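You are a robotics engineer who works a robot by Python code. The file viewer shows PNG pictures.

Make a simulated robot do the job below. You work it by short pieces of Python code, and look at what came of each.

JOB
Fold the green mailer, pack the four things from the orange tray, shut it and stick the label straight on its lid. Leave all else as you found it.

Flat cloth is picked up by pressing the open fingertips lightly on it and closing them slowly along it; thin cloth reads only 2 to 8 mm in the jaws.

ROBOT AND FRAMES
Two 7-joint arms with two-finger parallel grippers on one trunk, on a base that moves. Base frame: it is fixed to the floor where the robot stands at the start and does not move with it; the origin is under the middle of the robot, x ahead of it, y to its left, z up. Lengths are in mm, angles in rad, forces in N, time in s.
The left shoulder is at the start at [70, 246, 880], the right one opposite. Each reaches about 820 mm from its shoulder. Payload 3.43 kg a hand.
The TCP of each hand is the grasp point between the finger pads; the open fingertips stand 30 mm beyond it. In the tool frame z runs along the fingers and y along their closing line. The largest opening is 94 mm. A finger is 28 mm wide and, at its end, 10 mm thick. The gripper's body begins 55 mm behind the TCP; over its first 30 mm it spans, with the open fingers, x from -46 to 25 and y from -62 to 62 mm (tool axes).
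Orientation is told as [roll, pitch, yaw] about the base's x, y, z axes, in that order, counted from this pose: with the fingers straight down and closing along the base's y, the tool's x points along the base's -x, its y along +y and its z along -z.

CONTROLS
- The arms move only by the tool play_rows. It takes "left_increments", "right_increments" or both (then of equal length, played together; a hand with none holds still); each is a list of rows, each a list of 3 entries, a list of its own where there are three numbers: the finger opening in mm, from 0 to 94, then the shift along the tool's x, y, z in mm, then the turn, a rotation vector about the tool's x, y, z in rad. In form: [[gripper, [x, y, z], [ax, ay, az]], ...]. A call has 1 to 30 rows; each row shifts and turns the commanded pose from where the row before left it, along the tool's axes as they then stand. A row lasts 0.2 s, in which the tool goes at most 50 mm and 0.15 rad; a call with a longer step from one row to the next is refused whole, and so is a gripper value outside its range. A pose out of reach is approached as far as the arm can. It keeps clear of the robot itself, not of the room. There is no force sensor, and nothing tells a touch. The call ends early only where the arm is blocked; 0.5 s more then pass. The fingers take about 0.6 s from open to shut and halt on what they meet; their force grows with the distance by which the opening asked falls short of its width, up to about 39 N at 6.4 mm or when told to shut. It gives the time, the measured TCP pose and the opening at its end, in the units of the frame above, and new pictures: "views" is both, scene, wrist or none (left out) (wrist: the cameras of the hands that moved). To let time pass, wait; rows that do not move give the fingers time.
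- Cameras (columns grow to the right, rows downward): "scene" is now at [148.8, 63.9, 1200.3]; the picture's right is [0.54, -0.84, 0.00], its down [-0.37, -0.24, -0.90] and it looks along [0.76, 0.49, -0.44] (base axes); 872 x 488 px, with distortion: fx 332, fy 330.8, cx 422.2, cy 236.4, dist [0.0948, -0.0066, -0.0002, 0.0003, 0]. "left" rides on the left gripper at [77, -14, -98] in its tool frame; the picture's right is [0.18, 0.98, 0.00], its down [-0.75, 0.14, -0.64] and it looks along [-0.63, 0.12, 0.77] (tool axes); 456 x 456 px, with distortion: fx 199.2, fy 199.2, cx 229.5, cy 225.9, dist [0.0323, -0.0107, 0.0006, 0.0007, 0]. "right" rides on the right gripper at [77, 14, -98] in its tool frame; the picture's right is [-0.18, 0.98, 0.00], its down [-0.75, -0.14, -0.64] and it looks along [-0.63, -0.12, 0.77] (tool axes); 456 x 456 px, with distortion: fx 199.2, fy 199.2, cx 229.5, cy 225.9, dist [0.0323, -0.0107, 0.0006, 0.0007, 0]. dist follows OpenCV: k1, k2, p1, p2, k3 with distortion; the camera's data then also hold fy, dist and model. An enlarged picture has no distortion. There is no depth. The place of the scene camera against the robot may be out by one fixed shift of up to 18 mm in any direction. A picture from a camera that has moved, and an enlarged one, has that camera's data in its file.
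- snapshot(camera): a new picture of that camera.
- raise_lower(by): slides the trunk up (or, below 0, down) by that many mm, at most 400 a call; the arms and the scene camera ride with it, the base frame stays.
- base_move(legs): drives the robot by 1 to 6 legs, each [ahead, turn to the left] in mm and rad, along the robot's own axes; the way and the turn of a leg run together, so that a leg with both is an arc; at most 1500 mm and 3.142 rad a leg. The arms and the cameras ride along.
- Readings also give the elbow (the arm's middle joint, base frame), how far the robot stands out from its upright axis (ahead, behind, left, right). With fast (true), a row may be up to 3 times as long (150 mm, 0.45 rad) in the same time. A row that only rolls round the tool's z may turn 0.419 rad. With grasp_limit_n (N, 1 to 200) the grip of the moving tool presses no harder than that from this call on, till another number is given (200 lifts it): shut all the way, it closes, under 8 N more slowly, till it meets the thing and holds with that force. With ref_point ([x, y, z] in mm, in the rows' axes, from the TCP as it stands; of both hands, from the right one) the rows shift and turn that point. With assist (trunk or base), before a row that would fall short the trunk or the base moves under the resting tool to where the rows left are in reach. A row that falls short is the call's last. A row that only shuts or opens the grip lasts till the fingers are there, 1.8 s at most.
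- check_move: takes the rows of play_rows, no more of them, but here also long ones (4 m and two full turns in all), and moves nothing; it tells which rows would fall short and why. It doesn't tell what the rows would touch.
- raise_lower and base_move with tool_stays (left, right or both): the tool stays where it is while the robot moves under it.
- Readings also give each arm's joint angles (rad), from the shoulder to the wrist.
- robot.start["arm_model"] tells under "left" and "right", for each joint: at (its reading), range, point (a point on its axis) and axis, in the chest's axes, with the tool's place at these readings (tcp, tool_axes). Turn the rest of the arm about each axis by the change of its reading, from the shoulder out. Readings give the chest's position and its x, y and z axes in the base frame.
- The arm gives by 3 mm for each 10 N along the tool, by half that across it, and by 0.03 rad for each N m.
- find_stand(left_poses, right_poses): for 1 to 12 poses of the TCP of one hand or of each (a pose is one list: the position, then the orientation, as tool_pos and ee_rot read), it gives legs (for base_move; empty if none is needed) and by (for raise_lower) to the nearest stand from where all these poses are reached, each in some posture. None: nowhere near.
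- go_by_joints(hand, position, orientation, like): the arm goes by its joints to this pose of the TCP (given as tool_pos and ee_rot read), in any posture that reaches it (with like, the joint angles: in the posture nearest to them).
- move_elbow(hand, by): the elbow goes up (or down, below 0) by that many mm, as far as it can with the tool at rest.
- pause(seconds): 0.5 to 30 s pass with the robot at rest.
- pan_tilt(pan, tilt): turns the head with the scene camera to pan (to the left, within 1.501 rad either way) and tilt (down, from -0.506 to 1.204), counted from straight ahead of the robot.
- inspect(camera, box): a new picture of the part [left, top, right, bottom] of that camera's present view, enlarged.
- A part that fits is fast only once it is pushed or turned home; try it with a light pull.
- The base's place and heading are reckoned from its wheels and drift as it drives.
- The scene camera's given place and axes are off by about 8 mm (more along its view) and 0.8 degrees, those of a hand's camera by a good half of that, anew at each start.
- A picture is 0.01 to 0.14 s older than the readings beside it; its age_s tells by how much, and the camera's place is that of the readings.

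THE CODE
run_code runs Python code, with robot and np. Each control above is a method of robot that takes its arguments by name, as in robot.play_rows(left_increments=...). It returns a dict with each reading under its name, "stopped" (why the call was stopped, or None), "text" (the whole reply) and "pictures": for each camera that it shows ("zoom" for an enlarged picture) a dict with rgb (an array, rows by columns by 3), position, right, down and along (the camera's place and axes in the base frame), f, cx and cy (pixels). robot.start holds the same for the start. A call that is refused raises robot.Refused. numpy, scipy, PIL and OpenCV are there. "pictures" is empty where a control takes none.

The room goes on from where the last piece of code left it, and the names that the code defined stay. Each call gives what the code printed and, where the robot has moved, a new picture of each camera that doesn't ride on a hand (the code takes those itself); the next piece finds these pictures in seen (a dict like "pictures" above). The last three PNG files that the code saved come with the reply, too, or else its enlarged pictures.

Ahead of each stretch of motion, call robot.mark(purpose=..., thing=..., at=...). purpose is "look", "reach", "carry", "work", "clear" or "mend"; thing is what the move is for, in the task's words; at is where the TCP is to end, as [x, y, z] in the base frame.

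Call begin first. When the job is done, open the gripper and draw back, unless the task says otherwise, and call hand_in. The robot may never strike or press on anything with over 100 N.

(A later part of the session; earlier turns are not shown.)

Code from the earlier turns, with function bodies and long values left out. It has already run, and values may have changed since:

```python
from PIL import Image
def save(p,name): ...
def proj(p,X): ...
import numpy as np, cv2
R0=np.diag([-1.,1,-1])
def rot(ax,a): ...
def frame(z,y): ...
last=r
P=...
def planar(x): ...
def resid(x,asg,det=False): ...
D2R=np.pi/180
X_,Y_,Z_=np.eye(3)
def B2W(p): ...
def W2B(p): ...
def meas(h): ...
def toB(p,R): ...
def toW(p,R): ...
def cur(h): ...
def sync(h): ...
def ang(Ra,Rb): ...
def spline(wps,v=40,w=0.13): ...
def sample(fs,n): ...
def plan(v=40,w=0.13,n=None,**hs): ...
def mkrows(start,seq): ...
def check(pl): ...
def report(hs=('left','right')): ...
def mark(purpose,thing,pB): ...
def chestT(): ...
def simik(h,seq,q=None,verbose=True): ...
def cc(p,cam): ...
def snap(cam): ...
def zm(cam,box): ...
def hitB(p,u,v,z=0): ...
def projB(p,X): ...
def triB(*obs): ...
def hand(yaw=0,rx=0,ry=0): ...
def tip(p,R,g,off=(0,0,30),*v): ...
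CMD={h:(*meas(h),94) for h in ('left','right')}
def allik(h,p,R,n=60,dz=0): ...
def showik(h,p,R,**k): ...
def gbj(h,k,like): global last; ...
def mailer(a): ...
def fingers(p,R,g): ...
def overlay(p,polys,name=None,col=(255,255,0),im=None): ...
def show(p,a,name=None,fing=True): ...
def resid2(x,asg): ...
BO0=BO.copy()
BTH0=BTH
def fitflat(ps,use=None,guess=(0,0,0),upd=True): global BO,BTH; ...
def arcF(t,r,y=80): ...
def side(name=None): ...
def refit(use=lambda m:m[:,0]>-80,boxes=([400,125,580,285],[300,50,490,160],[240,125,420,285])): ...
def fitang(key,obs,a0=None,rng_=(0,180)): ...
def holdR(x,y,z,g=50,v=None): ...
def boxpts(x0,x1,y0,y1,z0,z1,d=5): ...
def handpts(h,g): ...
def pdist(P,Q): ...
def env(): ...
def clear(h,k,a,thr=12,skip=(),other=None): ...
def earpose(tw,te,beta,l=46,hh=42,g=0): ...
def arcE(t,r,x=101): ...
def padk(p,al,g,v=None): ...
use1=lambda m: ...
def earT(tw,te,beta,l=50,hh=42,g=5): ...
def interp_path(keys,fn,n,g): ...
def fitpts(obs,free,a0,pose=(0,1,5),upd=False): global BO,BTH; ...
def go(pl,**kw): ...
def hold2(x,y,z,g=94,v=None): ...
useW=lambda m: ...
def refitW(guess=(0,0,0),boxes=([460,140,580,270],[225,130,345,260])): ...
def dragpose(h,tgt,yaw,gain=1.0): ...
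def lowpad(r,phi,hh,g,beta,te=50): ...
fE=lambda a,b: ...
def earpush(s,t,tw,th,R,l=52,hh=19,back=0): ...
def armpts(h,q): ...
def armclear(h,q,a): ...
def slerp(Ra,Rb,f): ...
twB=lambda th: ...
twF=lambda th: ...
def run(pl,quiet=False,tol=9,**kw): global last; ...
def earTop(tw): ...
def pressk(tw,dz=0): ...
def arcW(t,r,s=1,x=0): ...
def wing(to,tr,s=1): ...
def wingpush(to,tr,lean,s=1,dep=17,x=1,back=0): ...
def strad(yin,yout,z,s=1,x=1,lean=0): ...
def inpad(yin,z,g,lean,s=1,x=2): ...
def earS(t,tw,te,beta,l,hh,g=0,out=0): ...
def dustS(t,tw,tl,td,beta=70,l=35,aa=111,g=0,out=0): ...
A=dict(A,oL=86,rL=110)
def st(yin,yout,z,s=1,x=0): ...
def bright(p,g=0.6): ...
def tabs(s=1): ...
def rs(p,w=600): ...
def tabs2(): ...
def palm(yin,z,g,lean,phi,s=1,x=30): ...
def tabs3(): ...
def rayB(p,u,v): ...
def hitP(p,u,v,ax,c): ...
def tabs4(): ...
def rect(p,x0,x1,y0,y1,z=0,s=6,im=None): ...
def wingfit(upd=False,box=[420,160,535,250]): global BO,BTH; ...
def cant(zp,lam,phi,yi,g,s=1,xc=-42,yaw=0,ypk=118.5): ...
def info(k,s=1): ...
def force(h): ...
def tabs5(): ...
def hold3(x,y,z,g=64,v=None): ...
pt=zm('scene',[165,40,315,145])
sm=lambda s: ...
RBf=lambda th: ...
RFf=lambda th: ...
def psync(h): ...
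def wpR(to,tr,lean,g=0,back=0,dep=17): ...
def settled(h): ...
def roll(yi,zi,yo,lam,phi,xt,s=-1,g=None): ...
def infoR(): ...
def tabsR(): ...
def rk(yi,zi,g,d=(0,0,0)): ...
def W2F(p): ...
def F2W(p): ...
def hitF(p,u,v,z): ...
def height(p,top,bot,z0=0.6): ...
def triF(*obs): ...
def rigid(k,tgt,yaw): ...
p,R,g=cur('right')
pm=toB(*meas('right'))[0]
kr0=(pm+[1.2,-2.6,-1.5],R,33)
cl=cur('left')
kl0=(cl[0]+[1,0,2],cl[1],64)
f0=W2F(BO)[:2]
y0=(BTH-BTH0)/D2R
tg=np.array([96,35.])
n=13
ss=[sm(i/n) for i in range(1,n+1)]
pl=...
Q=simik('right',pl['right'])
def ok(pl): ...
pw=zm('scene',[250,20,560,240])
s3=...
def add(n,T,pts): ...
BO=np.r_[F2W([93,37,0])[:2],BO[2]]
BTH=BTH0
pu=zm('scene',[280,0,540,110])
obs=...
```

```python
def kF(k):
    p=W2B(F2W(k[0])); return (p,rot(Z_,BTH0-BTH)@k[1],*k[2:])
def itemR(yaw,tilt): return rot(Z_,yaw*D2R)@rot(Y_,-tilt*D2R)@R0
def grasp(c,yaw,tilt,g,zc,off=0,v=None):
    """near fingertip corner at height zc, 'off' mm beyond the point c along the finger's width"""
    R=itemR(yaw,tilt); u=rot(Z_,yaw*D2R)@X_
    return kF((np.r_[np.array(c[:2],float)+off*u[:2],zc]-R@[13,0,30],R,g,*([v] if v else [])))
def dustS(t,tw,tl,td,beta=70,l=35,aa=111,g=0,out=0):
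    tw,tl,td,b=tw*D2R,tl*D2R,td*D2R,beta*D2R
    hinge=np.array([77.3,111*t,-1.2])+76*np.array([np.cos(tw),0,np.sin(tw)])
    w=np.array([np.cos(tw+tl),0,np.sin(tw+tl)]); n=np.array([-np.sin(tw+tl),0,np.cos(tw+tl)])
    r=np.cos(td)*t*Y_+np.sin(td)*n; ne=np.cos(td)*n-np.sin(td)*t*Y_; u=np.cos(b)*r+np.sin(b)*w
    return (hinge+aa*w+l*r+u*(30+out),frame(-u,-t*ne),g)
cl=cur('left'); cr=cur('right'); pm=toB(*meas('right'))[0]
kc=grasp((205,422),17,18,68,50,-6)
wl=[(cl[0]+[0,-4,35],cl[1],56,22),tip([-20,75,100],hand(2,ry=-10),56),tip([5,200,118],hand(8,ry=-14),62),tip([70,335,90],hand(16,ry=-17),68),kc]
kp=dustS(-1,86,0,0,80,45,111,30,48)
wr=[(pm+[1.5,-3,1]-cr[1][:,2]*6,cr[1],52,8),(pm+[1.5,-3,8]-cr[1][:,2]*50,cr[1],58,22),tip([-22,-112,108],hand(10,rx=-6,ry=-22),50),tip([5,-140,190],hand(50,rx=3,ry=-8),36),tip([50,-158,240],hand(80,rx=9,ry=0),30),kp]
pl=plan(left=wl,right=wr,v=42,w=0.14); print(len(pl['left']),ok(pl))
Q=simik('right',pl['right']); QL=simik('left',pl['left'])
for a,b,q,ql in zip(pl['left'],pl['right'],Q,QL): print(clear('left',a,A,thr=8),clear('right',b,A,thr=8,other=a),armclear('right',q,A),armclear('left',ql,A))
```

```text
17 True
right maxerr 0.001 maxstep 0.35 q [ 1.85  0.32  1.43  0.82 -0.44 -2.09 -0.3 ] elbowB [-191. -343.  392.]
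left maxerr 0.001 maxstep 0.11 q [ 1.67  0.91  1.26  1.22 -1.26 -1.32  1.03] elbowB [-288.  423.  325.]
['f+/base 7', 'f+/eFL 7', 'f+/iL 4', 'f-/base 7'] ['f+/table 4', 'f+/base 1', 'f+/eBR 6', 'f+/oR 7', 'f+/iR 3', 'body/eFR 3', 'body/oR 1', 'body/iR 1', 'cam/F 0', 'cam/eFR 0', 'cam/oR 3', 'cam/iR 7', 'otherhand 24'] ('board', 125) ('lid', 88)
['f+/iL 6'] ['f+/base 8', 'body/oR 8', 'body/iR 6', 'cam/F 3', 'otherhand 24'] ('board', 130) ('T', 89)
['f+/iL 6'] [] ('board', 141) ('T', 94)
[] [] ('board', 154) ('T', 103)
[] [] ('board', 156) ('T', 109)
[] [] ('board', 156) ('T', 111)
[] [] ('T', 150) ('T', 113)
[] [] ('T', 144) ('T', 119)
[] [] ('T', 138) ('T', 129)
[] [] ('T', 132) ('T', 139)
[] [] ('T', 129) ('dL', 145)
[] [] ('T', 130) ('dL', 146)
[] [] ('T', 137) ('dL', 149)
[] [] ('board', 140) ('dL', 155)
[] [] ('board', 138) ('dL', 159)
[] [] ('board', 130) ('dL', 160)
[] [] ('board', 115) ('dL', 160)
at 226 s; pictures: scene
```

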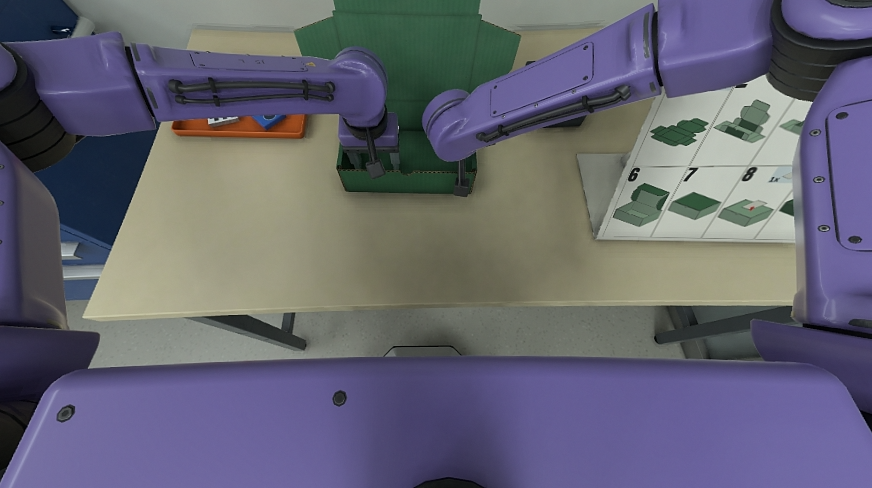

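```python
pl['right']=[(cr[0]+(pm-cr[0])*0.6,cr[1],50)]+[(p,R,max(g,52) if i<2 else g) for i,(p,R,g) in enumerate(pl['right'])]
pl['left']=[(cl[0]+[-2,-2,5],cl[1],58)]+pl['left']
mark('reach','checkerboard box in the orange tray',kc[0])
go(pl,tol=10)
wz=zm('left',[110,90,350,330]); Image.fromarray(rs(wz,912)).save('a.png'); wl_=snap('left'); wr_=snap('right'); Image.fromarray(np.hstack([wl_['rgb'],show(wr_,A)])).save('b.png')
```

```text
t 230.1
left B [ 92.8 386.5  84.4] dev [-0.3 -1.4  2.3] rdev [0.003, -0.011, -0.002] gap 67.1 q [1.717, 0.939, 1.213, 1.276, -1.26, -1.304, 1.047]
right B [  95.4 -169.1  259.8] dev [-0.3  0.5 -2.2] rdev [-0.001, -0.006, -0.005] gap 30.1 q [1.883, 0.351, 1.403, 0.883, -0.435, -2.058, -0.291]
at 230 s; pictures: scene, a.png, b.png
```

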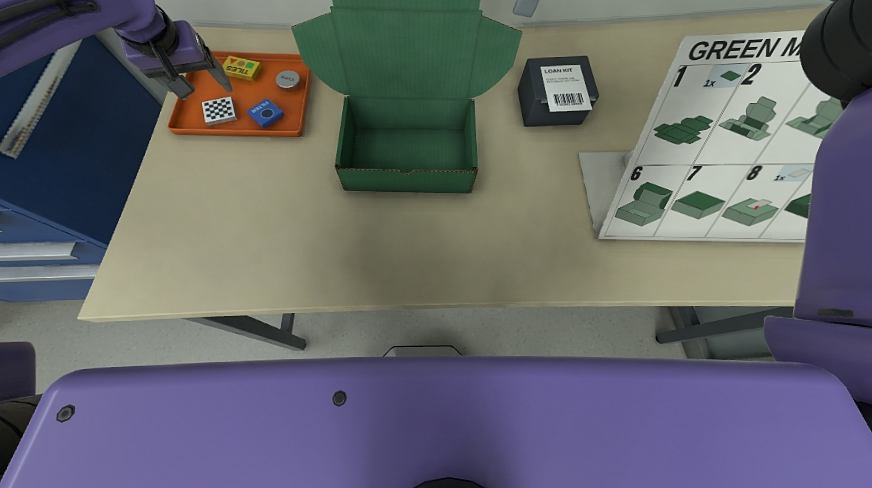

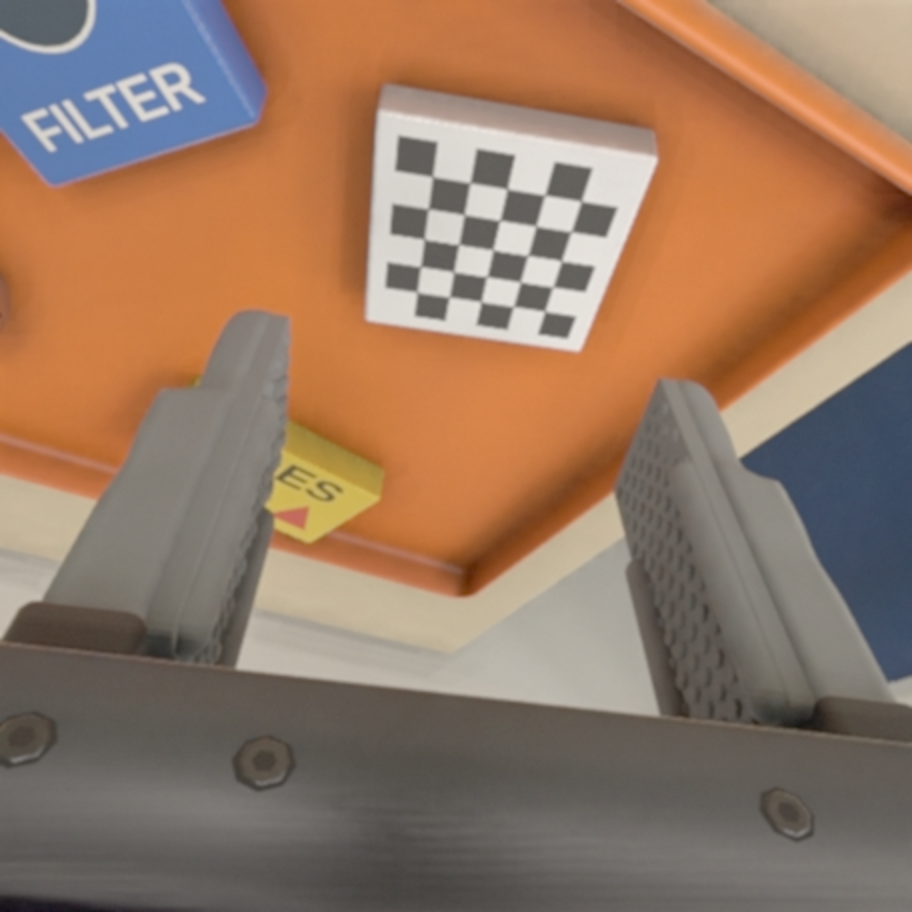

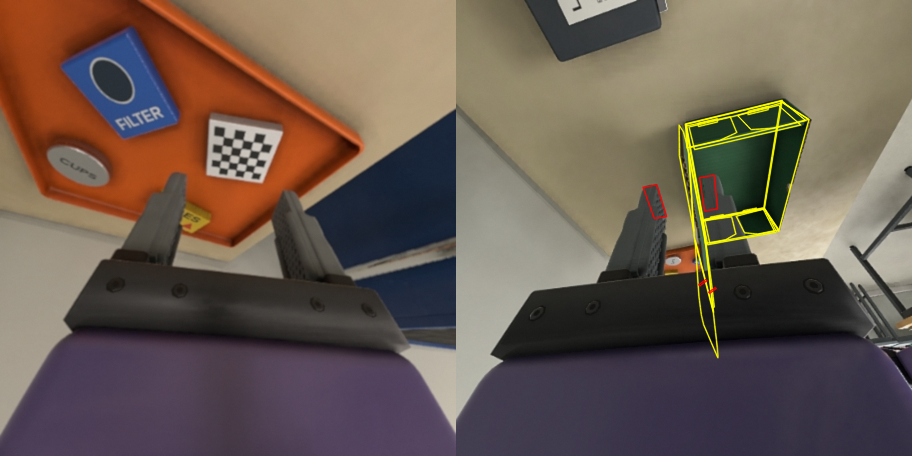

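```python
pt2=zm('scene',[190,50,310,135]); save(pt2,'a.png')
wf=zm('left',[35,15,215,195]); Image.fromarray(rs(wf,912)).save('b.png')
pbx=zm('scene',[320,90,495,200]); show(bright(pbx),A,'c.png')
for a_,b_ in (((407,349),(379,110)),((279,383),(657,159)),((266,294),(581,350)),((390,264),(366,320)),((415,365),(385,85)),((291,397),(654,130)),((456,325),(257,124)),((463,341),(266,96))):
    print(triF((pt,*a_),(wz,b_[0]/2,b_[1]/2)))
```

```text
(array([195.6, 391.1,   8.3]), array([0.2, 0.2]))
(array([178.5, 445.7,   6.5]), array([0.7, 0.7]))
(array([237.7, 468.3,   0.4]), array([0.5, 0.5]))
(array([248.7, 409.4,   8.1]), array([0.7, 0.7]))
(array([195.1, 391.5,  -0.7]), array([0.2, 0.2]))
(array([177.4, 444.6,  -1.3]), array([0.8, 0.8]))
(array([208.3, 370.6,  10.2]), array([0.4, 0.4]))
(array([206.8, 370.7,   2.2]), array([0.6, 0.6]))
at 230 s; pictures: a.png, b.png, c.png
```

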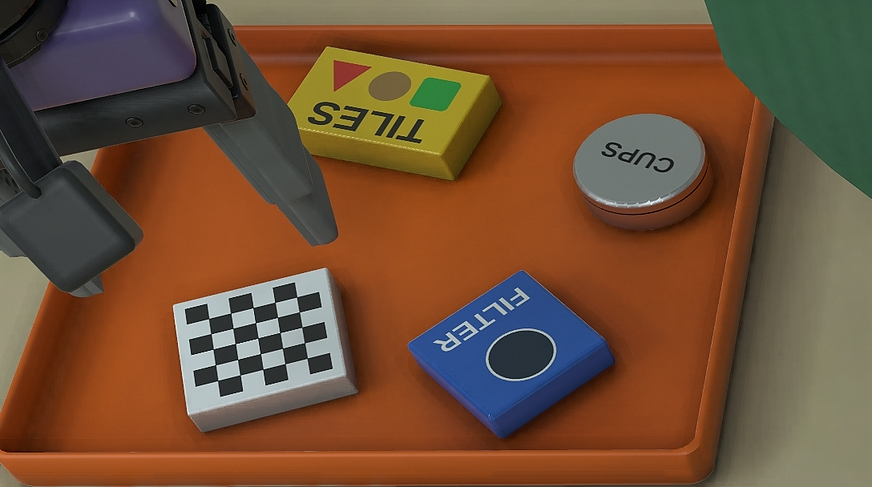

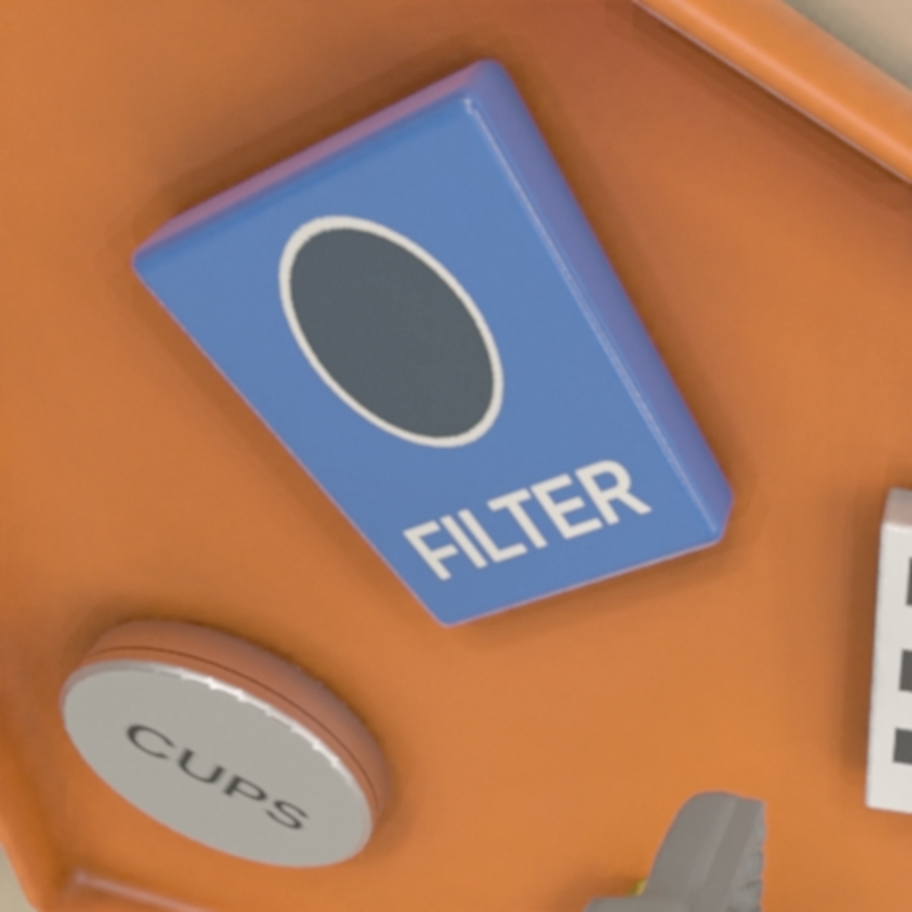

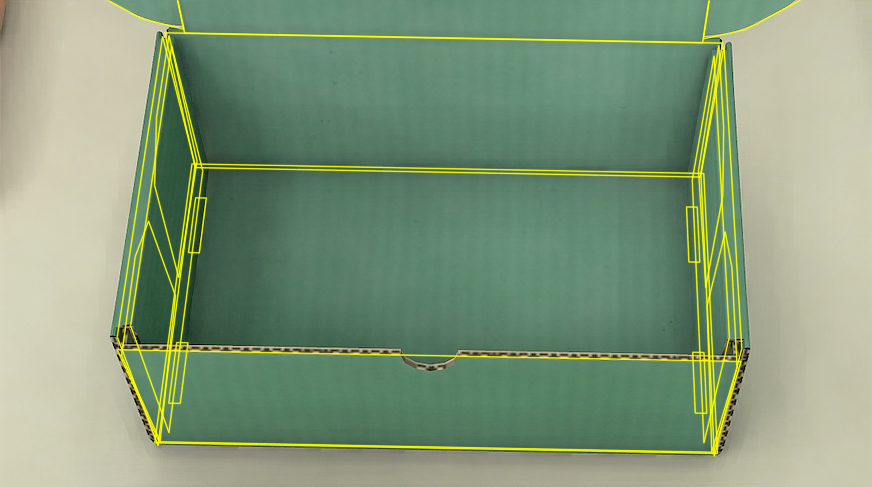

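```python
def quad(p,uvs,z,sc=1):
    Q=np.array([hitF(p,u/sc,v/sc,z)[:2] for u,v in uvs]); E=np.roll(Q,-1,0)-Q
    print(Q.round(1).tolist(),'c',Q.mean(0).round(1),'len',np.linalg.norm(E,axis=1).round(1),'ang',(np.degrees(np.arctan2(E[:,1],E[:,0]))%180).round(1)); return Q
for z in (9,11):
    print('z',z)
    quad(wz,[(379,110),(657,159),(581,350),(366,320)],z,2); quad(pt2,[(342,374),(187,414),(173,304),(327,268)],z)
    quad(wf,[(470,97),(722,538),(450,627),(131,265)],z,2); quad(pt2,[(492,418),(407,344),(523,270),(605,343)],z)
print('tiles'); quad(pt2,[(445,151),(277,122),(327,46),(489,74)],12.5)
print(height(pt2,(445,151),(453,180),0.3),height(pt2,(342,374),(357,393),0.3),height(pt2,(187,414),(203,432),0.3),height(pt2,(492,418),(503,437),0.3))
print('cups'); quad(pt2,[(573,170),(640,113),(707,155),(637,208)],12.5); quad(wf,[(62,700),(210,683),(373,820),(250,862)],12.5,2)
print([hitF(wz,u/2,v/2,0.3).round(1) for u,v in ((385,85),(654,130))],[hitF(wz,u/2,v/2,12.5).round(1) for u,v in ((381,497),(308,543))])
```

```text
z 9
[[194.9, 391.1], [177.0, 445.1], [230.0, 463.3], [248.8, 409.2]] c [212.7 427.2] len [56.8 56.1 57.3 56.8] ang [108.4  19.  109.2  18.6]
[[194.5, 392.1], [176.8, 443.6], [229.6, 460.9], [246.5, 408.0]] c [211.8 426.1] len [54.5 55.6 55.6 54.4] ang [109.   18.1 107.7  17. ]
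[[172.3, 333.2], [208.8, 370.5], [246.1, 334.3], [209.6, 296.0]] c [209.2 333.5] len [52.2 52.  53.  52.7] ang [ 45.6 135.9  46.4 135. ]
[[172.8, 334.5], [208.4, 371.3], [244.2, 335.0], [207.6, 299.3]] c [208.3 335. ] len [51.2 51.  51.1 49.5] ang [ 45.9 134.5  44.3 134.6]
z 11
[[193.7, 390.9], [176.1, 444.1], [228.4, 462.0], [246.9, 408.7]] c [211.3 426.4] len [56.1 55.3 56.5 56.1] ang [108.4  19.  109.2  18.6]
[[192.6, 390.7], [174.9, 442.1], [227.5, 459.3], [244.4, 406.5]] c [209.8 424.7] len [54.3 55.4 55.4 54.2] ang [109.   18.1 107.7  17. ]
[[171.4, 333.7], [207.4, 370.5], [244.2, 334.9], [208.2, 297.0]] c [207.8 334. ] len [51.5 51.2 52.2 51.9] ang [ 45.6 135.9  46.4 135. ]
[[171.0, 333.4], [206.4, 370.0], [242.0, 333.8], [205.6, 298.3]] c [206.3 333.9] len [51.  50.8 50.9 49.3] ang [ 45.9 134.5  44.3 134.6]
tiles
[[302.6, 372.7], [319.4, 440.1], [361.5, 429.4], [344.6, 362.9]] c [332.  401.3] len [69.5 43.4 68.6 43.1] ang [ 76.  165.8  75.7 166.9]
(np.float64(12.75), np.float64(2.5)) (np.float64(10.25), np.float64(0.7)) (np.float64(9.75), np.float64(0.5)) (np.float64(10.0), np.float64(0.1))
cups
[[291.6, 322.2], [321.9, 300.9], [298.7, 272.2], [271.3, 295.1]] c [295.9 297.6] len [37.  36.9 35.8 33.9] ang [144.9  51.1 140.1  53.1]
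[[294.0, 273.3], [275.9, 298.1], [298.9, 323.4], [326.8, 299.5]] c [298.9 298.6] len [30.7 34.2 36.8 42. ] ang [126.1  47.9 139.4  38.7]
[array([194.7, 391.3,   0.3]), array([176.4, 444.6,   0.3])] [array([320.8, 443. ,  12.5]), array([366.7, 431.1,  12.5])]
at 230 s; pictures: none, as the robot has not moved
```

```python
kg=grasp((211.5,426.5),18.6,14,68,1.0,-9)
mark('reach','checkerboard box in the orange tray',kg[0])
pl=plan(left=[grasp((211.5,426.5),18.6,14,68,16,-9),(*kg,7)],v=22); go(pl,quiet=True)
def corner(h='left'):
    p,R=toB(*meas(h)); return W2F(B2W(p+R@[13,0,30])).round(1)
print(corner())
go({'left':[(kg[0],kg[1],0)]},grasp_limit_n=20); print(corner())
w=zm('left',[110,90,350,330]); Image.fromarray(rs(w,700)).save('a.png')
```

```text
[204.3 424.4   2.3]
t 232.7
left B [ 99.6 393.1  34.2] dev [0.9 0.9 1.4] rdev [-0.001, -0.009, -0.002] gap 55.2 q [1.607, 0.831, 1.185, 1.079, -1.176, -1.241, 0.951]
right B [  95.8 -168.7  259.8] dev [ 0.1  0.9 -2.2] rdev [-0.005, -0.005, -0.004] gap 30.1 q [1.876, 0.353, 1.398, 0.892, -0.447, -2.042, -0.298]
[204.1 424.4   2.4]
at 233 s; pictures: scene, a.png
```

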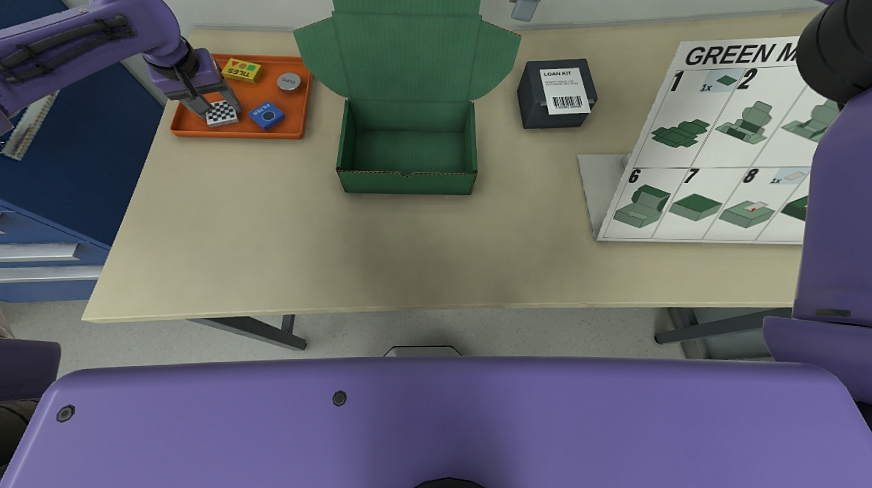

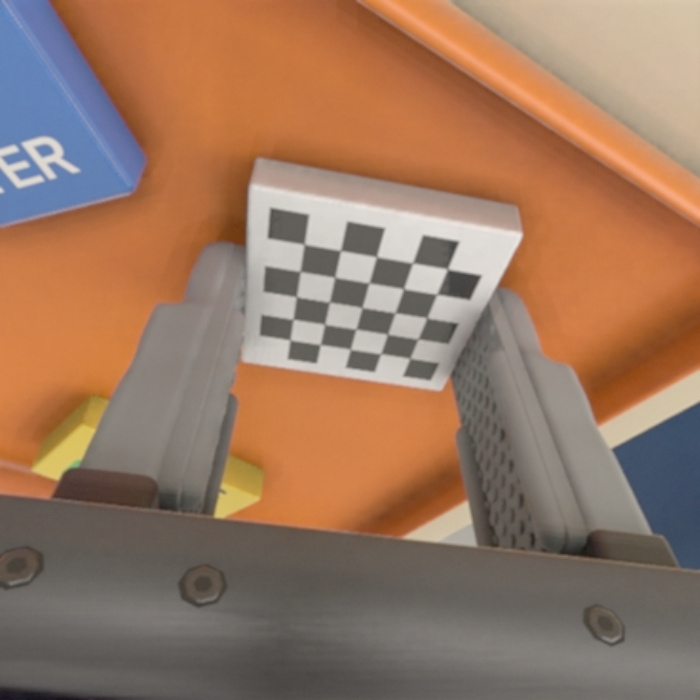

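```python
def putB(c,tilt,g,zc,off,v=None,yaw=0):
    R=itemR(yaw,tilt); return (np.array([c[0]+off,c[1],zc])-R@[13,0,30],R,g,*([v] if v else []))
def carry(c,tilt,off,yaw0,via=((45,300,80),(-15,165,108))):
    p,R,g=cur('left')
    w=[(p+[-2,0,22],R,0,16),putB(via[0],tilt,0,via[0][2],off,yaw=yaw0*0.6),putB(via[1],tilt,0,via[1][2],off,yaw=yaw0*0.15),putB((c[0],c[1]+10),tilt,0,98,off),putB(c,tilt,0,60,off,30),putB(c,tilt,0,14,off,26),putB(c,tilt,0,1.3,off,8)]
    return plan(left=w,v=44)
def chk(pl,h='left',thr=8,a=None):
    Q=simik(h,pl[h]); o='right' if h=='left' else 'left'
    for i,(k,q) in enumerate(zip(pl[h],Q)):
        c=[x for x in clear(h,k,a or A,thr=thr,other=pl[o][i] if o in pl else cur(o)) if 'table' not in x and 'base' not in x and not(x.startswith('f') and 'tray' in x)]; ac=armclear(h,q,a or A)
        if c or ac[1]<30: print(i,c,ac)
pl=carry((-24,44),14,-8,21); chk(pl); print(len(pl['left']))
mark('carry','checkerboard box into the mailer',pl['left'][-1][0])
go(pl); print(toB(*meas('left'))[0]+toB(*meas('left'))[1]@[13,0,30])
w=snap('left'); r=zm('right',[220,90,370,240]); Image.fromarray(np.hstack([bright(w)['rgb'],bright(r)['rgb']])).save('a.png')
```

```text
left maxerr 0.001 maxstep 0.18 q [ 1.72  0.49  1.13  1.76 -1.4  -1.31  1.68] elbowB [-211.  323.  342.]
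17
t 236.4
left B [-27.8  43.9  32.8] dev [-1.2 -0.1 -0.8] rdev [0.006, -0.01, -0.003] gap 55.2 q [1.702, 0.483, 1.141, 1.759, -1.419, -1.318, 1.688]
right B [  95.6 -168.9  259.9] dev [-0.1  0.7 -2.1] rdev [-0.005, -0.005, -0.004] gap 30.1 q [1.873, 0.354, 1.398, 0.895, -0.45, -2.037, -0.3]
[-32.89  44.06   0.46]
at 236 s; pictures: scene, a.png
```

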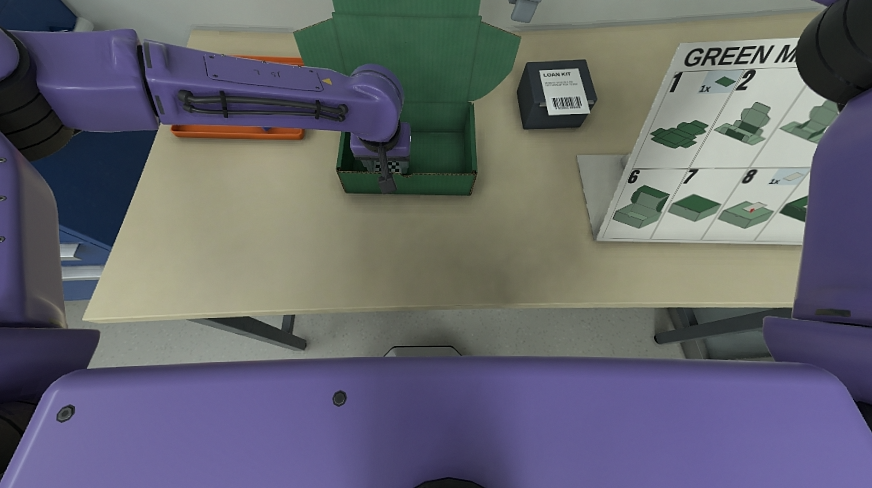

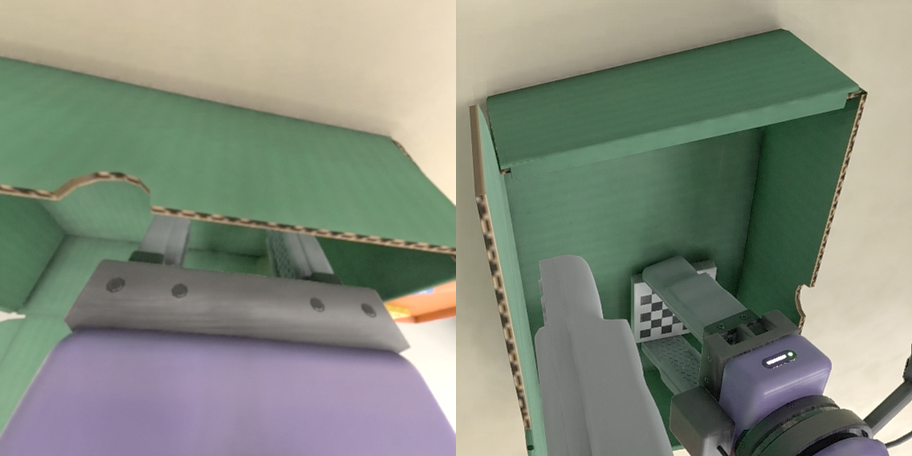

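```python
def fetch(c,yaw,tilt,g,off,gopen,zc=0.8):
    p,R,_=cur('left'); cB=W2B(F2W([*c,0]))
    t0=np.degrees(np.arccos(-R[2,2])); cx=(p+R@[13,0,30])[:2]; kg=grasp(c,yaw,tilt,g,zc,off)
    w=[(p+[0,0,30],R,gopen,24),putB((cx[0],cx[1]+14),t0,gopen,98,0),putB((min(cx[0],10),165),(2*t0+tilt)/3,g,108,0,yaw=yaw*0.3),putB((0.45*cB[0],0.5*(cB[1]+255)),tilt,g,78,0,yaw=yaw*0.85),grasp(c,yaw,tilt,g,34,off-5),grasp(c,yaw,tilt,g,13,off,20),(*kg,7)]
    pl=plan(left=w,v=44); pl['left']=[(p,R,gopen)]+pl['left']; return pl,kg
pl,kg=fetch((208.3,334),-44.4,10,66,-10,66); chk(pl); print(len(pl['left']))
mark('clear','checkerboard box in the mailer',pl['left'][4][0]); go({'left':pl['left'][:1]},quiet=True)
mark('reach','blue FILTER box in the orange tray',kg[0])
go({'left':pl['left'][1:]}); print(corner())
w=zm('left',[110,90,350,330]); Image.fromarray(rs(w,700)).save('a.png')
```

```text
left maxerr 0.000 maxstep 0.27 q [ 1.5   0.73  1.37  1.03 -1.   -1.39 -0.09] elbowB [-245.  383.  296.]
15
t 240.4
left B [102.  301.9  33. ] dev [ 0.9 -0.7  0.9] rdev [0.006, -0.01, 0.001] gap 66.0 q [1.504, 0.731, 1.372, 1.038, -1.019, -1.386, -0.087]
right B [  95.6 -168.9  259.8] dev [-0.1  0.7 -2.2] rdev [-0.005, -0.005, -0.004] gap 30.1 q [1.873, 0.354, 1.398, 0.894, -0.449, -2.039, -0.3]
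[202.4 340.4   1.6]
at 240 s; pictures: scene, a.png
```

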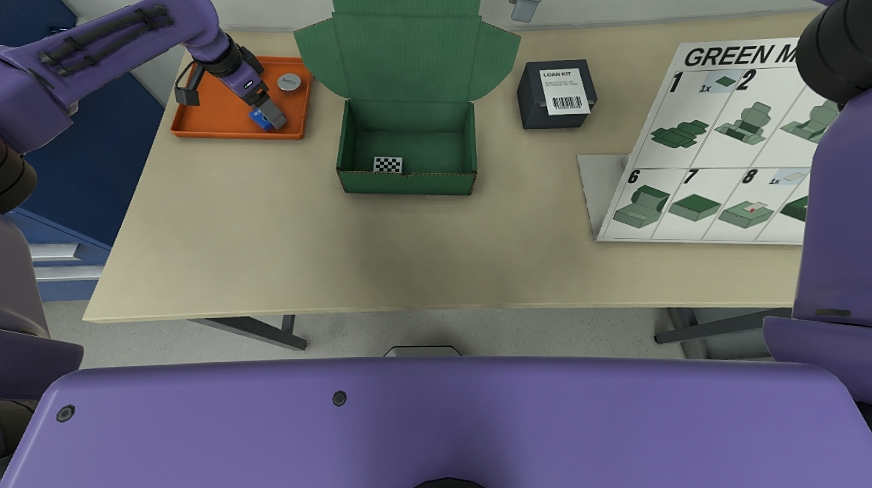

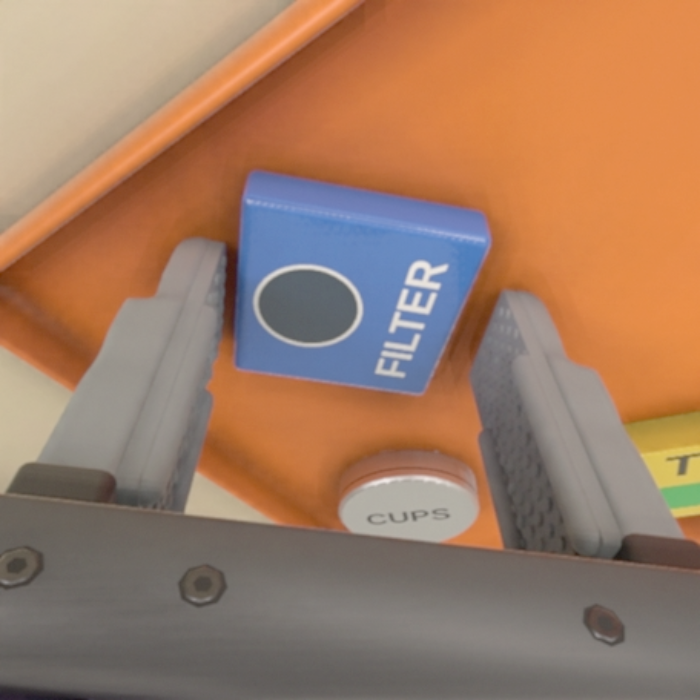

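```python
go({'left':[(kg[0],kg[1],0)]},grasp_limit_n=20,quiet=True); print(last['left_finger_gap']); assert 46<last['left_finger_gap']<56
pl=carry((-29,-42),10,-9,-42,via=((40,255,78),(-20,130,108))); chk(pl)
mark('carry','blue FILTER box into the mailer',pl['left'][-1][0])
go(pl); print(toB(*meas('left'))[0]+toB(*meas('left'))[1]@[13,0,30])
r=zm('right',[220,90,370,240]); Image.fromarray(rs(r,600)).save('a.png')
pt3=zm('scene',[210,50,310,115]); save(pt3,'b.png')
```

```text
51.1
left maxerr 0.001 maxstep 0.27 q [ 1.7   0.2   1.15  1.54 -1.23 -1.34  1.7 ] elbowB [-188.  244.  343.]
t 245.3
left B [-29.  -41.4  32.2] dev [ 1.4  0.6 -0.9] rdev [0.003, -0.011, -0.004] gap 51.1 q [1.702, 0.206, 1.154, 1.552, -1.243, -1.346, 1.716]
right B [  95.5 -168.9  260. ] dev [-0.2  0.7 -2. ] rdev [-0.005, -0.005, -0.004] gap 30.1 q [1.876, 0.353, 1.398, 0.89, -0.445, -2.044, -0.298]
[-36.25 -41.26   0.28]
at 245 s; pictures: scene, a.png, b.png
```

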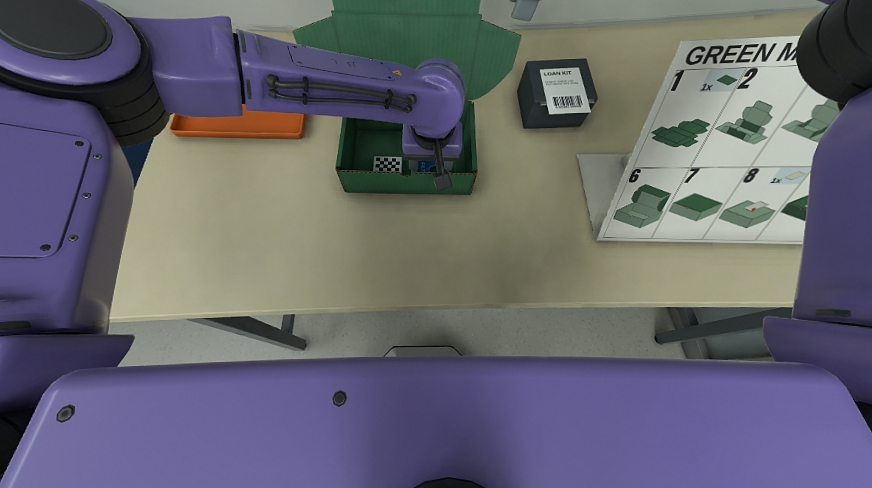

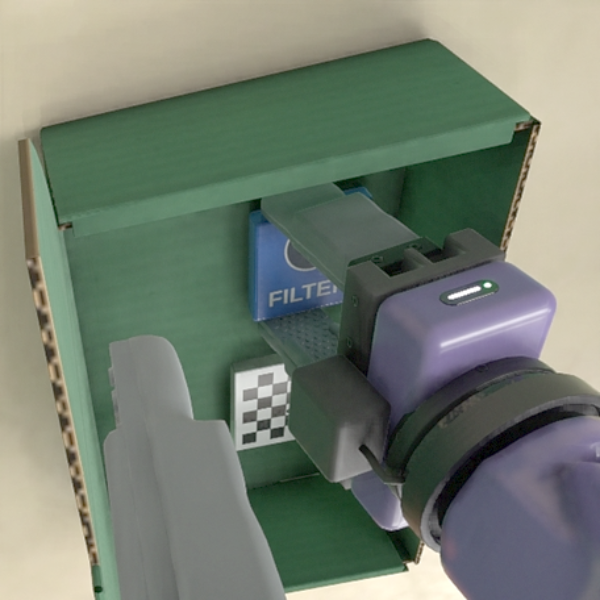

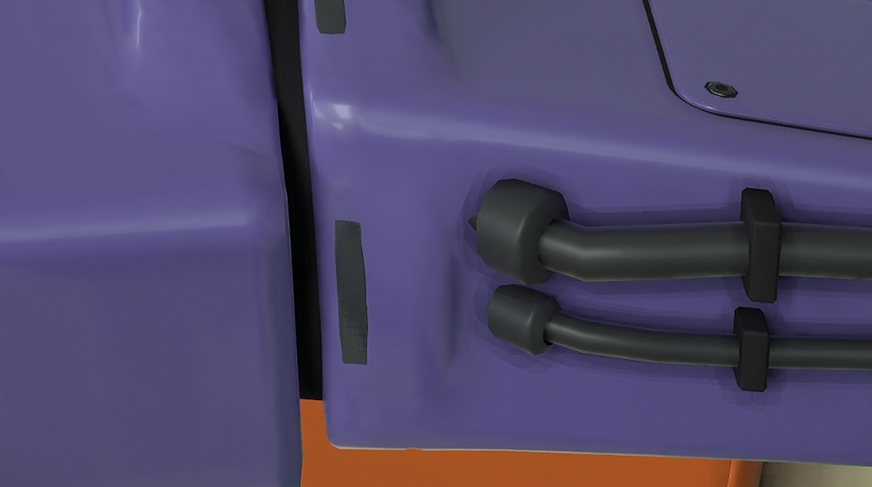

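```python
def rectF(p,x0,x1,y0,y1,z=0,s=5):
    xs=np.arange(x1,x0,-1/s); ys=np.arange(y1,y0,-1/s); Xg,Yg=np.meshgrid(xs,ys,indexing='ij')
    P=np.stack([Xg,Yg,np.full_like(Xg,z)],-1).reshape(-1,3); uv=proj(p,BO0+P@rot(Z_,BTH0).T).reshape(*Xg.shape,2).astype(np.float32)
    im=cv2.remap(p['rgb'],uv[...,0],uv[...,1],cv2.INTER_CUBIC).copy()
    for x in range(int(np.ceil(x0/10))*10,int(x1),10): cv2.line(im,(0,int((x1-x)*s)),(8,int((x1-x)*s)),(255,255,255)); cv2.putText(im,str(x),(10,int((x1-x)*s)+4),0,0.35,(255,255,255))
    for y in range(int(np.ceil(y0/10))*10,int(y1),10): cv2.line(im,(int((y1-y)*s),0),(int((y1-y)*s),8),(255,255,255)); cv2.putText(im,str(y),(int((y1-y)*s)-10,20),0,0.35,(255,255,255))
    return im
Image.fromarray(np.vstack([np.hstack([rectF(p_,255,345,240,330,z) for z in (0.3,13)]) for p_ in (pt2,wl_)])).save('a.png')
Image.fromarray(np.hstack([rectF(p_,255,345,240,330,18) for p_ in (pt2,wl_)])).save('b.png')
```

```text
at 245 s; pictures: a.png, b.png
```

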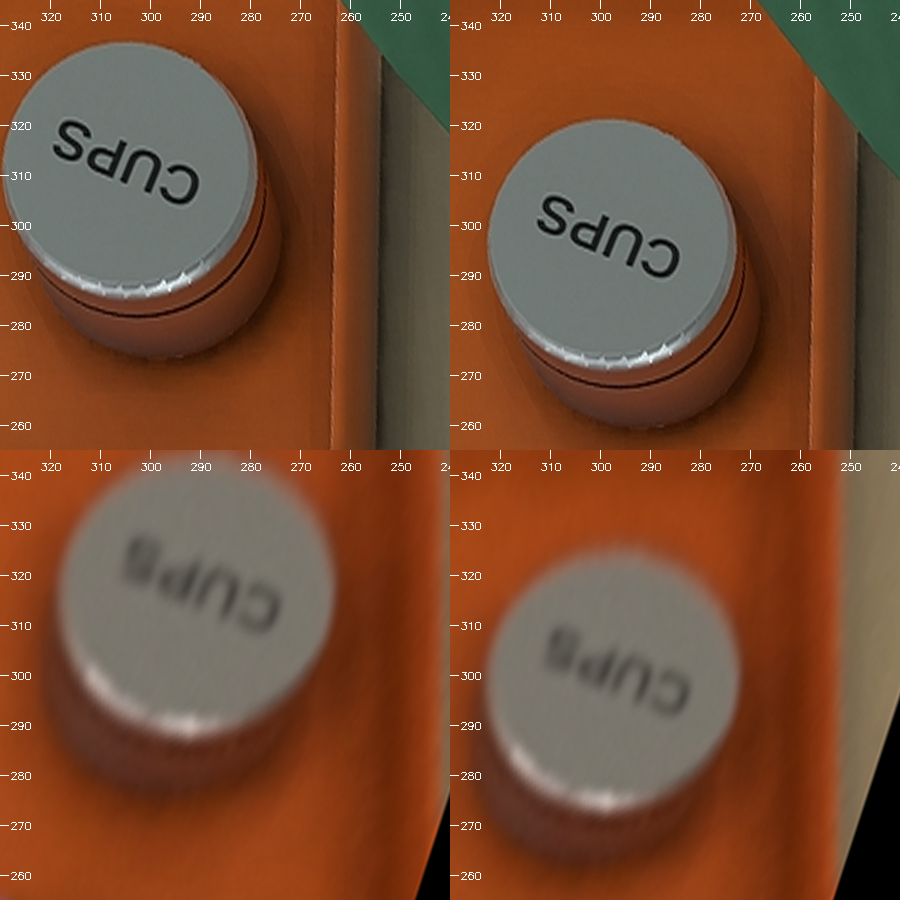

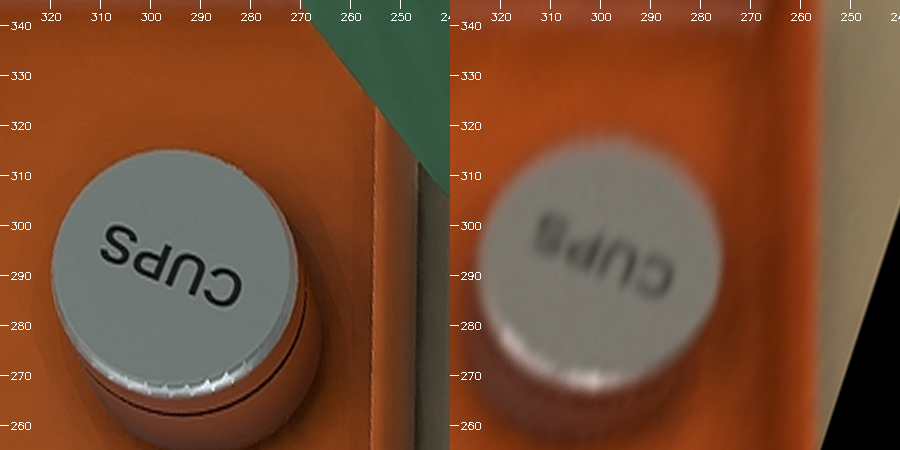

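```python
p,R,_=cur('left'); cx=(p+R@[13,0,30])[:2]
kpre=grasp((298,300.8),0,22,62,25,-7)
w_=[(p+[0,0,30],R,62,24),putB((cx[0],cx[1]+14),10,62,98,0),putB((-25,140),14,62,108,0),putB((50,268),21,62,92,0),grasp((298,303),0,22,62,52,-25),(*kpre,16)]
pl=plan(left=w_,v=44); chk(pl); print(len(pl['left']))
mark('clear','blue FILTER box in the mailer',pl['left'][3][0]); go({'left':[(p,R,62)]},quiet=True)
mark('reach','CUPS tin in the orange tray',kpre[0])
go(pl); print(corner())
w=zm('left',[110,110,330,330]); Image.fromarray(rs(w,800)).save('a.png')
Image.fromarray(np.hstack([rectF(w,255,345,240,330,z) for z in (12.5,15.5)])).save('b.png')
pm,Rm=toB(*meas('left')); print([W2F(B2W(pm+Rm@[13,y,30])).round(1) for y in (-31,-41)])
```

```text
left maxerr 0.001 maxstep 0.26 q [ 1.54  0.48  1.3   0.77 -1.2  -1.16  0.66] elbowB [-208.  321.  300.]
17
t 249.8
left B [188.6 271.5  60.2] dev [0.8 0.  3. ] rdev [0.003, -0.008, -0.002] gap 62.4 q [1.567, 0.478, 1.248, 0.784, -1.166, -1.134, 0.654]
right B [  95.9 -169.4  259.8] dev [ 0.2  0.1 -2.2] rdev [-0.005, -0.005, -0.004] gap 30.1 q [1.876, 0.353, 1.398, 0.89, -0.445, -2.044, -0.298]
[292.1 300.9  28. ]
[array([292. , 269.9,  27.9]), array([292. , 259.9,  27.9])]
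at 250 s; pictures: scene, a.png, b.png
```

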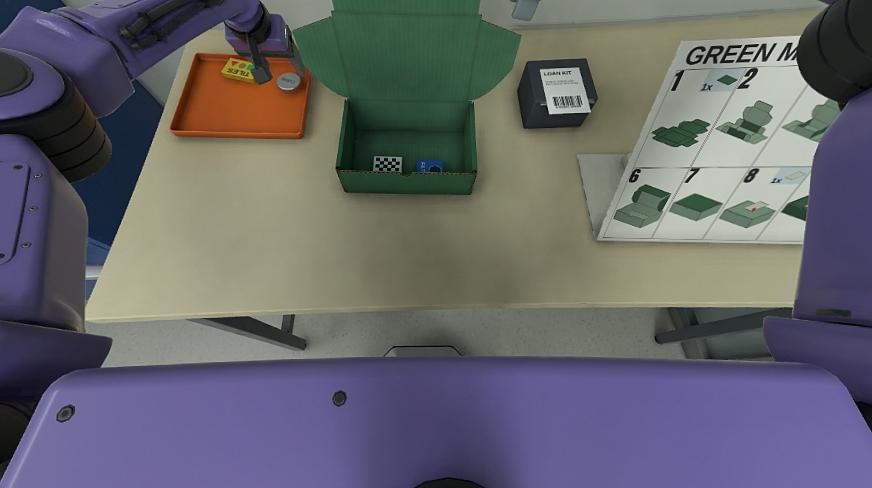

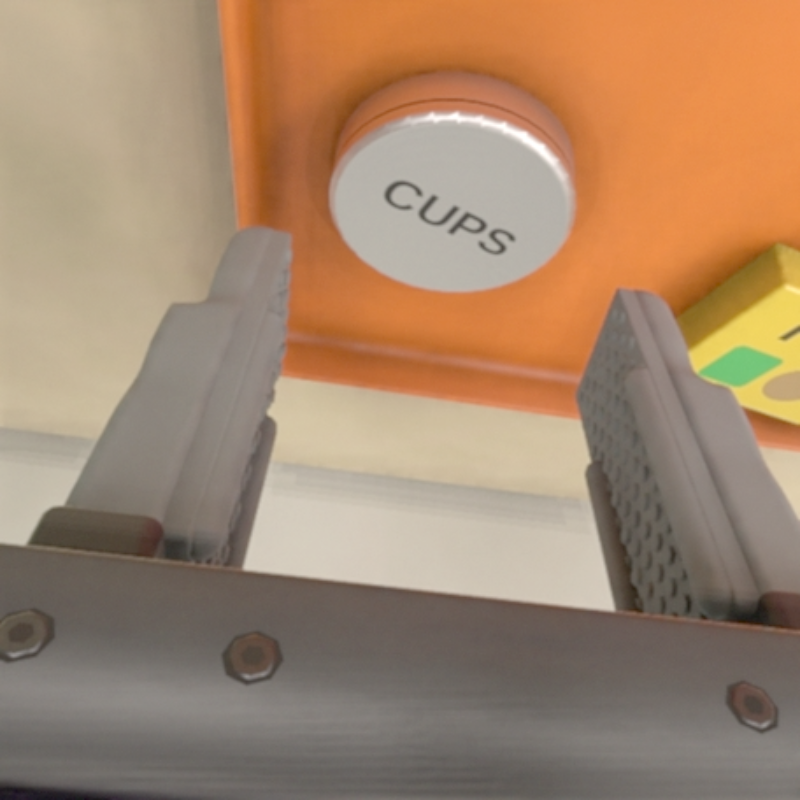

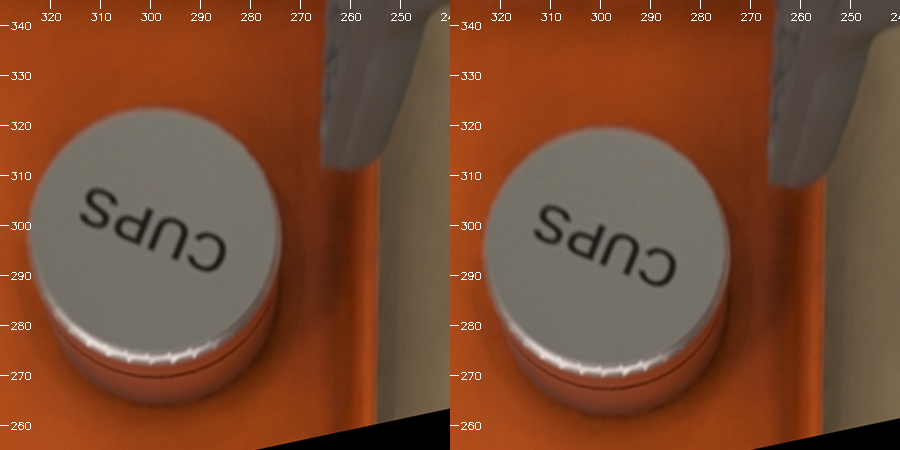

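```python
kg=grasp((298,305.2),0,22,62,-0.8,-6.5)
go({'left':[grasp((298,302.6),0,22,62,18,-6.5),grasp((298,303.4),0,22,62,11,-6.5),grasp((298,304,),0,22,62,5,-6.5),kg]},quiet=True,tol=6); print(corner())
w=zm('left',[110,110,330,330]); Image.fromarray(rs(w,600)).save('a.png')
kg=grasp((298,303),0,22,0,-0.8,-6.5)
go({'left':[kg,kg]},grasp_limit_n=20); print(corner())
w=zm('left',[110,110,330,330]); Image.fromarray(rs(w,600)).save('b.png')
```

```text
[292.9 305.1   2.3]
t 251.9
left B [190.4 273.8  33.2] dev [2.2 0.1 1.8] rdev [0.004, -0.011, 0.0] gap 48.8 q [1.494, 0.456, 1.3, 0.724, -1.216, -1.101, 0.62]
right B [  95.5 -169.2  260. ] dev [-0.2  0.4 -2. ] rdev [-0.005, -0.005, -0.004] gap 30.1 q [1.874, 0.354, 1.398, 0.894, -0.449, -2.039, -0.3]
[294.1 303.2   1. ]
at 252 s; pictures: scene, a.png, b.png
```

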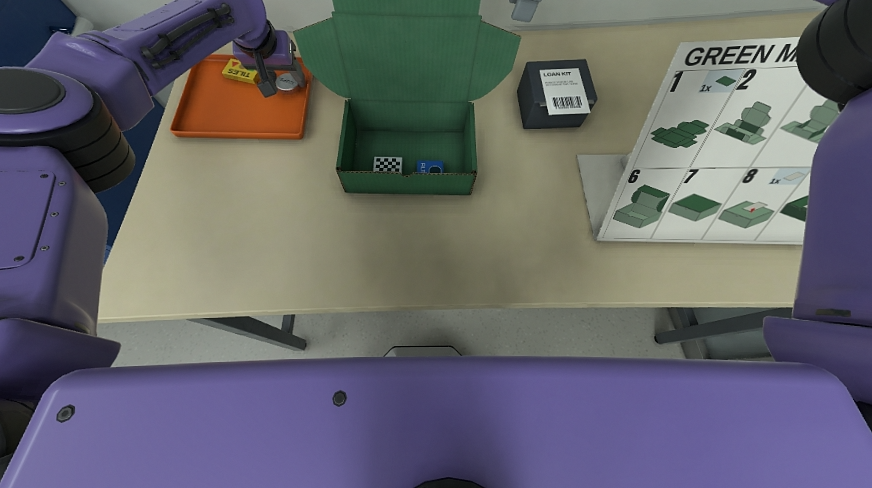

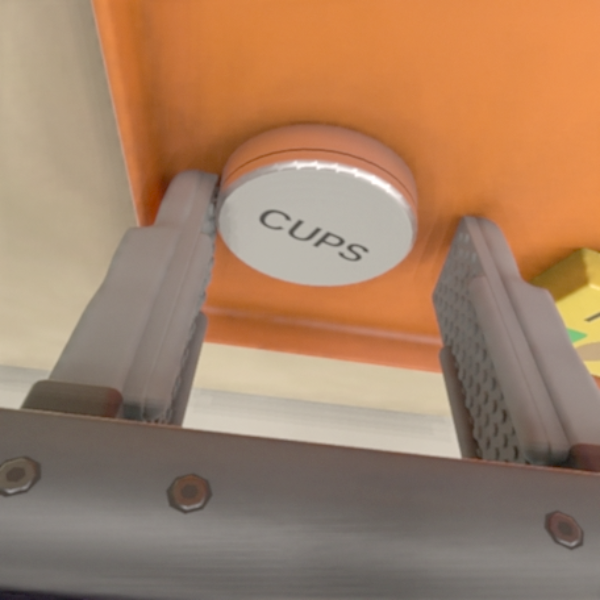

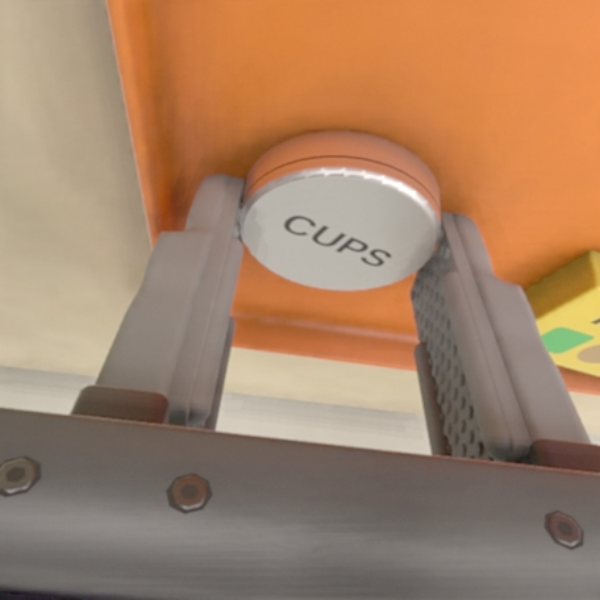

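```python
p,R,g=cur('left'); c=(39,44)
w_=[(p+[-3,2,26],R,0,16),putB((125,272),22,0,74,0,yaw=2),putB((35,215),22,0,104,0,yaw=1),putB((26,110),22,0,106,0),putB((c[0]-4,c[1]+4),22,0,88,-4),putB(c,22,0,52,-4,30),putB(c,22,0,14,-4,26),putB(c,22,0,1.2,-4,8)]
pl=plan(left=w_,v=44); chk(pl); print(len(pl['left']))
mark('carry','CUPS tin into the mailer',pl['left'][-1][0])
go(pl); print(toB(*meas('left'))[0]+toB(*meas('left'))[1]@[13,0,30])
r=zm('right',[200,90,370,260]); Image.fromarray(rs(r,600)).save('a.png'); w=snap('left'); Image.fromarray(rs(w,600)).save('b.png')
```

```text
left maxerr 0.001 maxstep 0.30 q [ 1.68  0.42  1.13  1.59 -1.53 -1.21  1.61] elbowB [-203.  306.  336.]
13 ['cam/F 5'] ('lid', 78)
14 ['cam/F 0'] ('lid', 78)
15
t 255.4
left B [37.  43.5 34.2] dev [ 1.1 -0.5  0.3] rdev [0.005, -0.01, -0.001] gap 48.8 q [1.693, 0.415, 1.121, 1.593, -1.541, -1.208, 1.621]
right B [  95.8 -169.3  259.9] dev [ 0.1  0.2 -2.1] rdev [-0.005, -0.005, -0.004] gap 30.1 q [1.876, 0.354, 1.398, 0.892, -0.445, -2.042, -0.298]
[36.47 43.7   1.47]
at 255 s; pictures: scene, a.png, b.png
```

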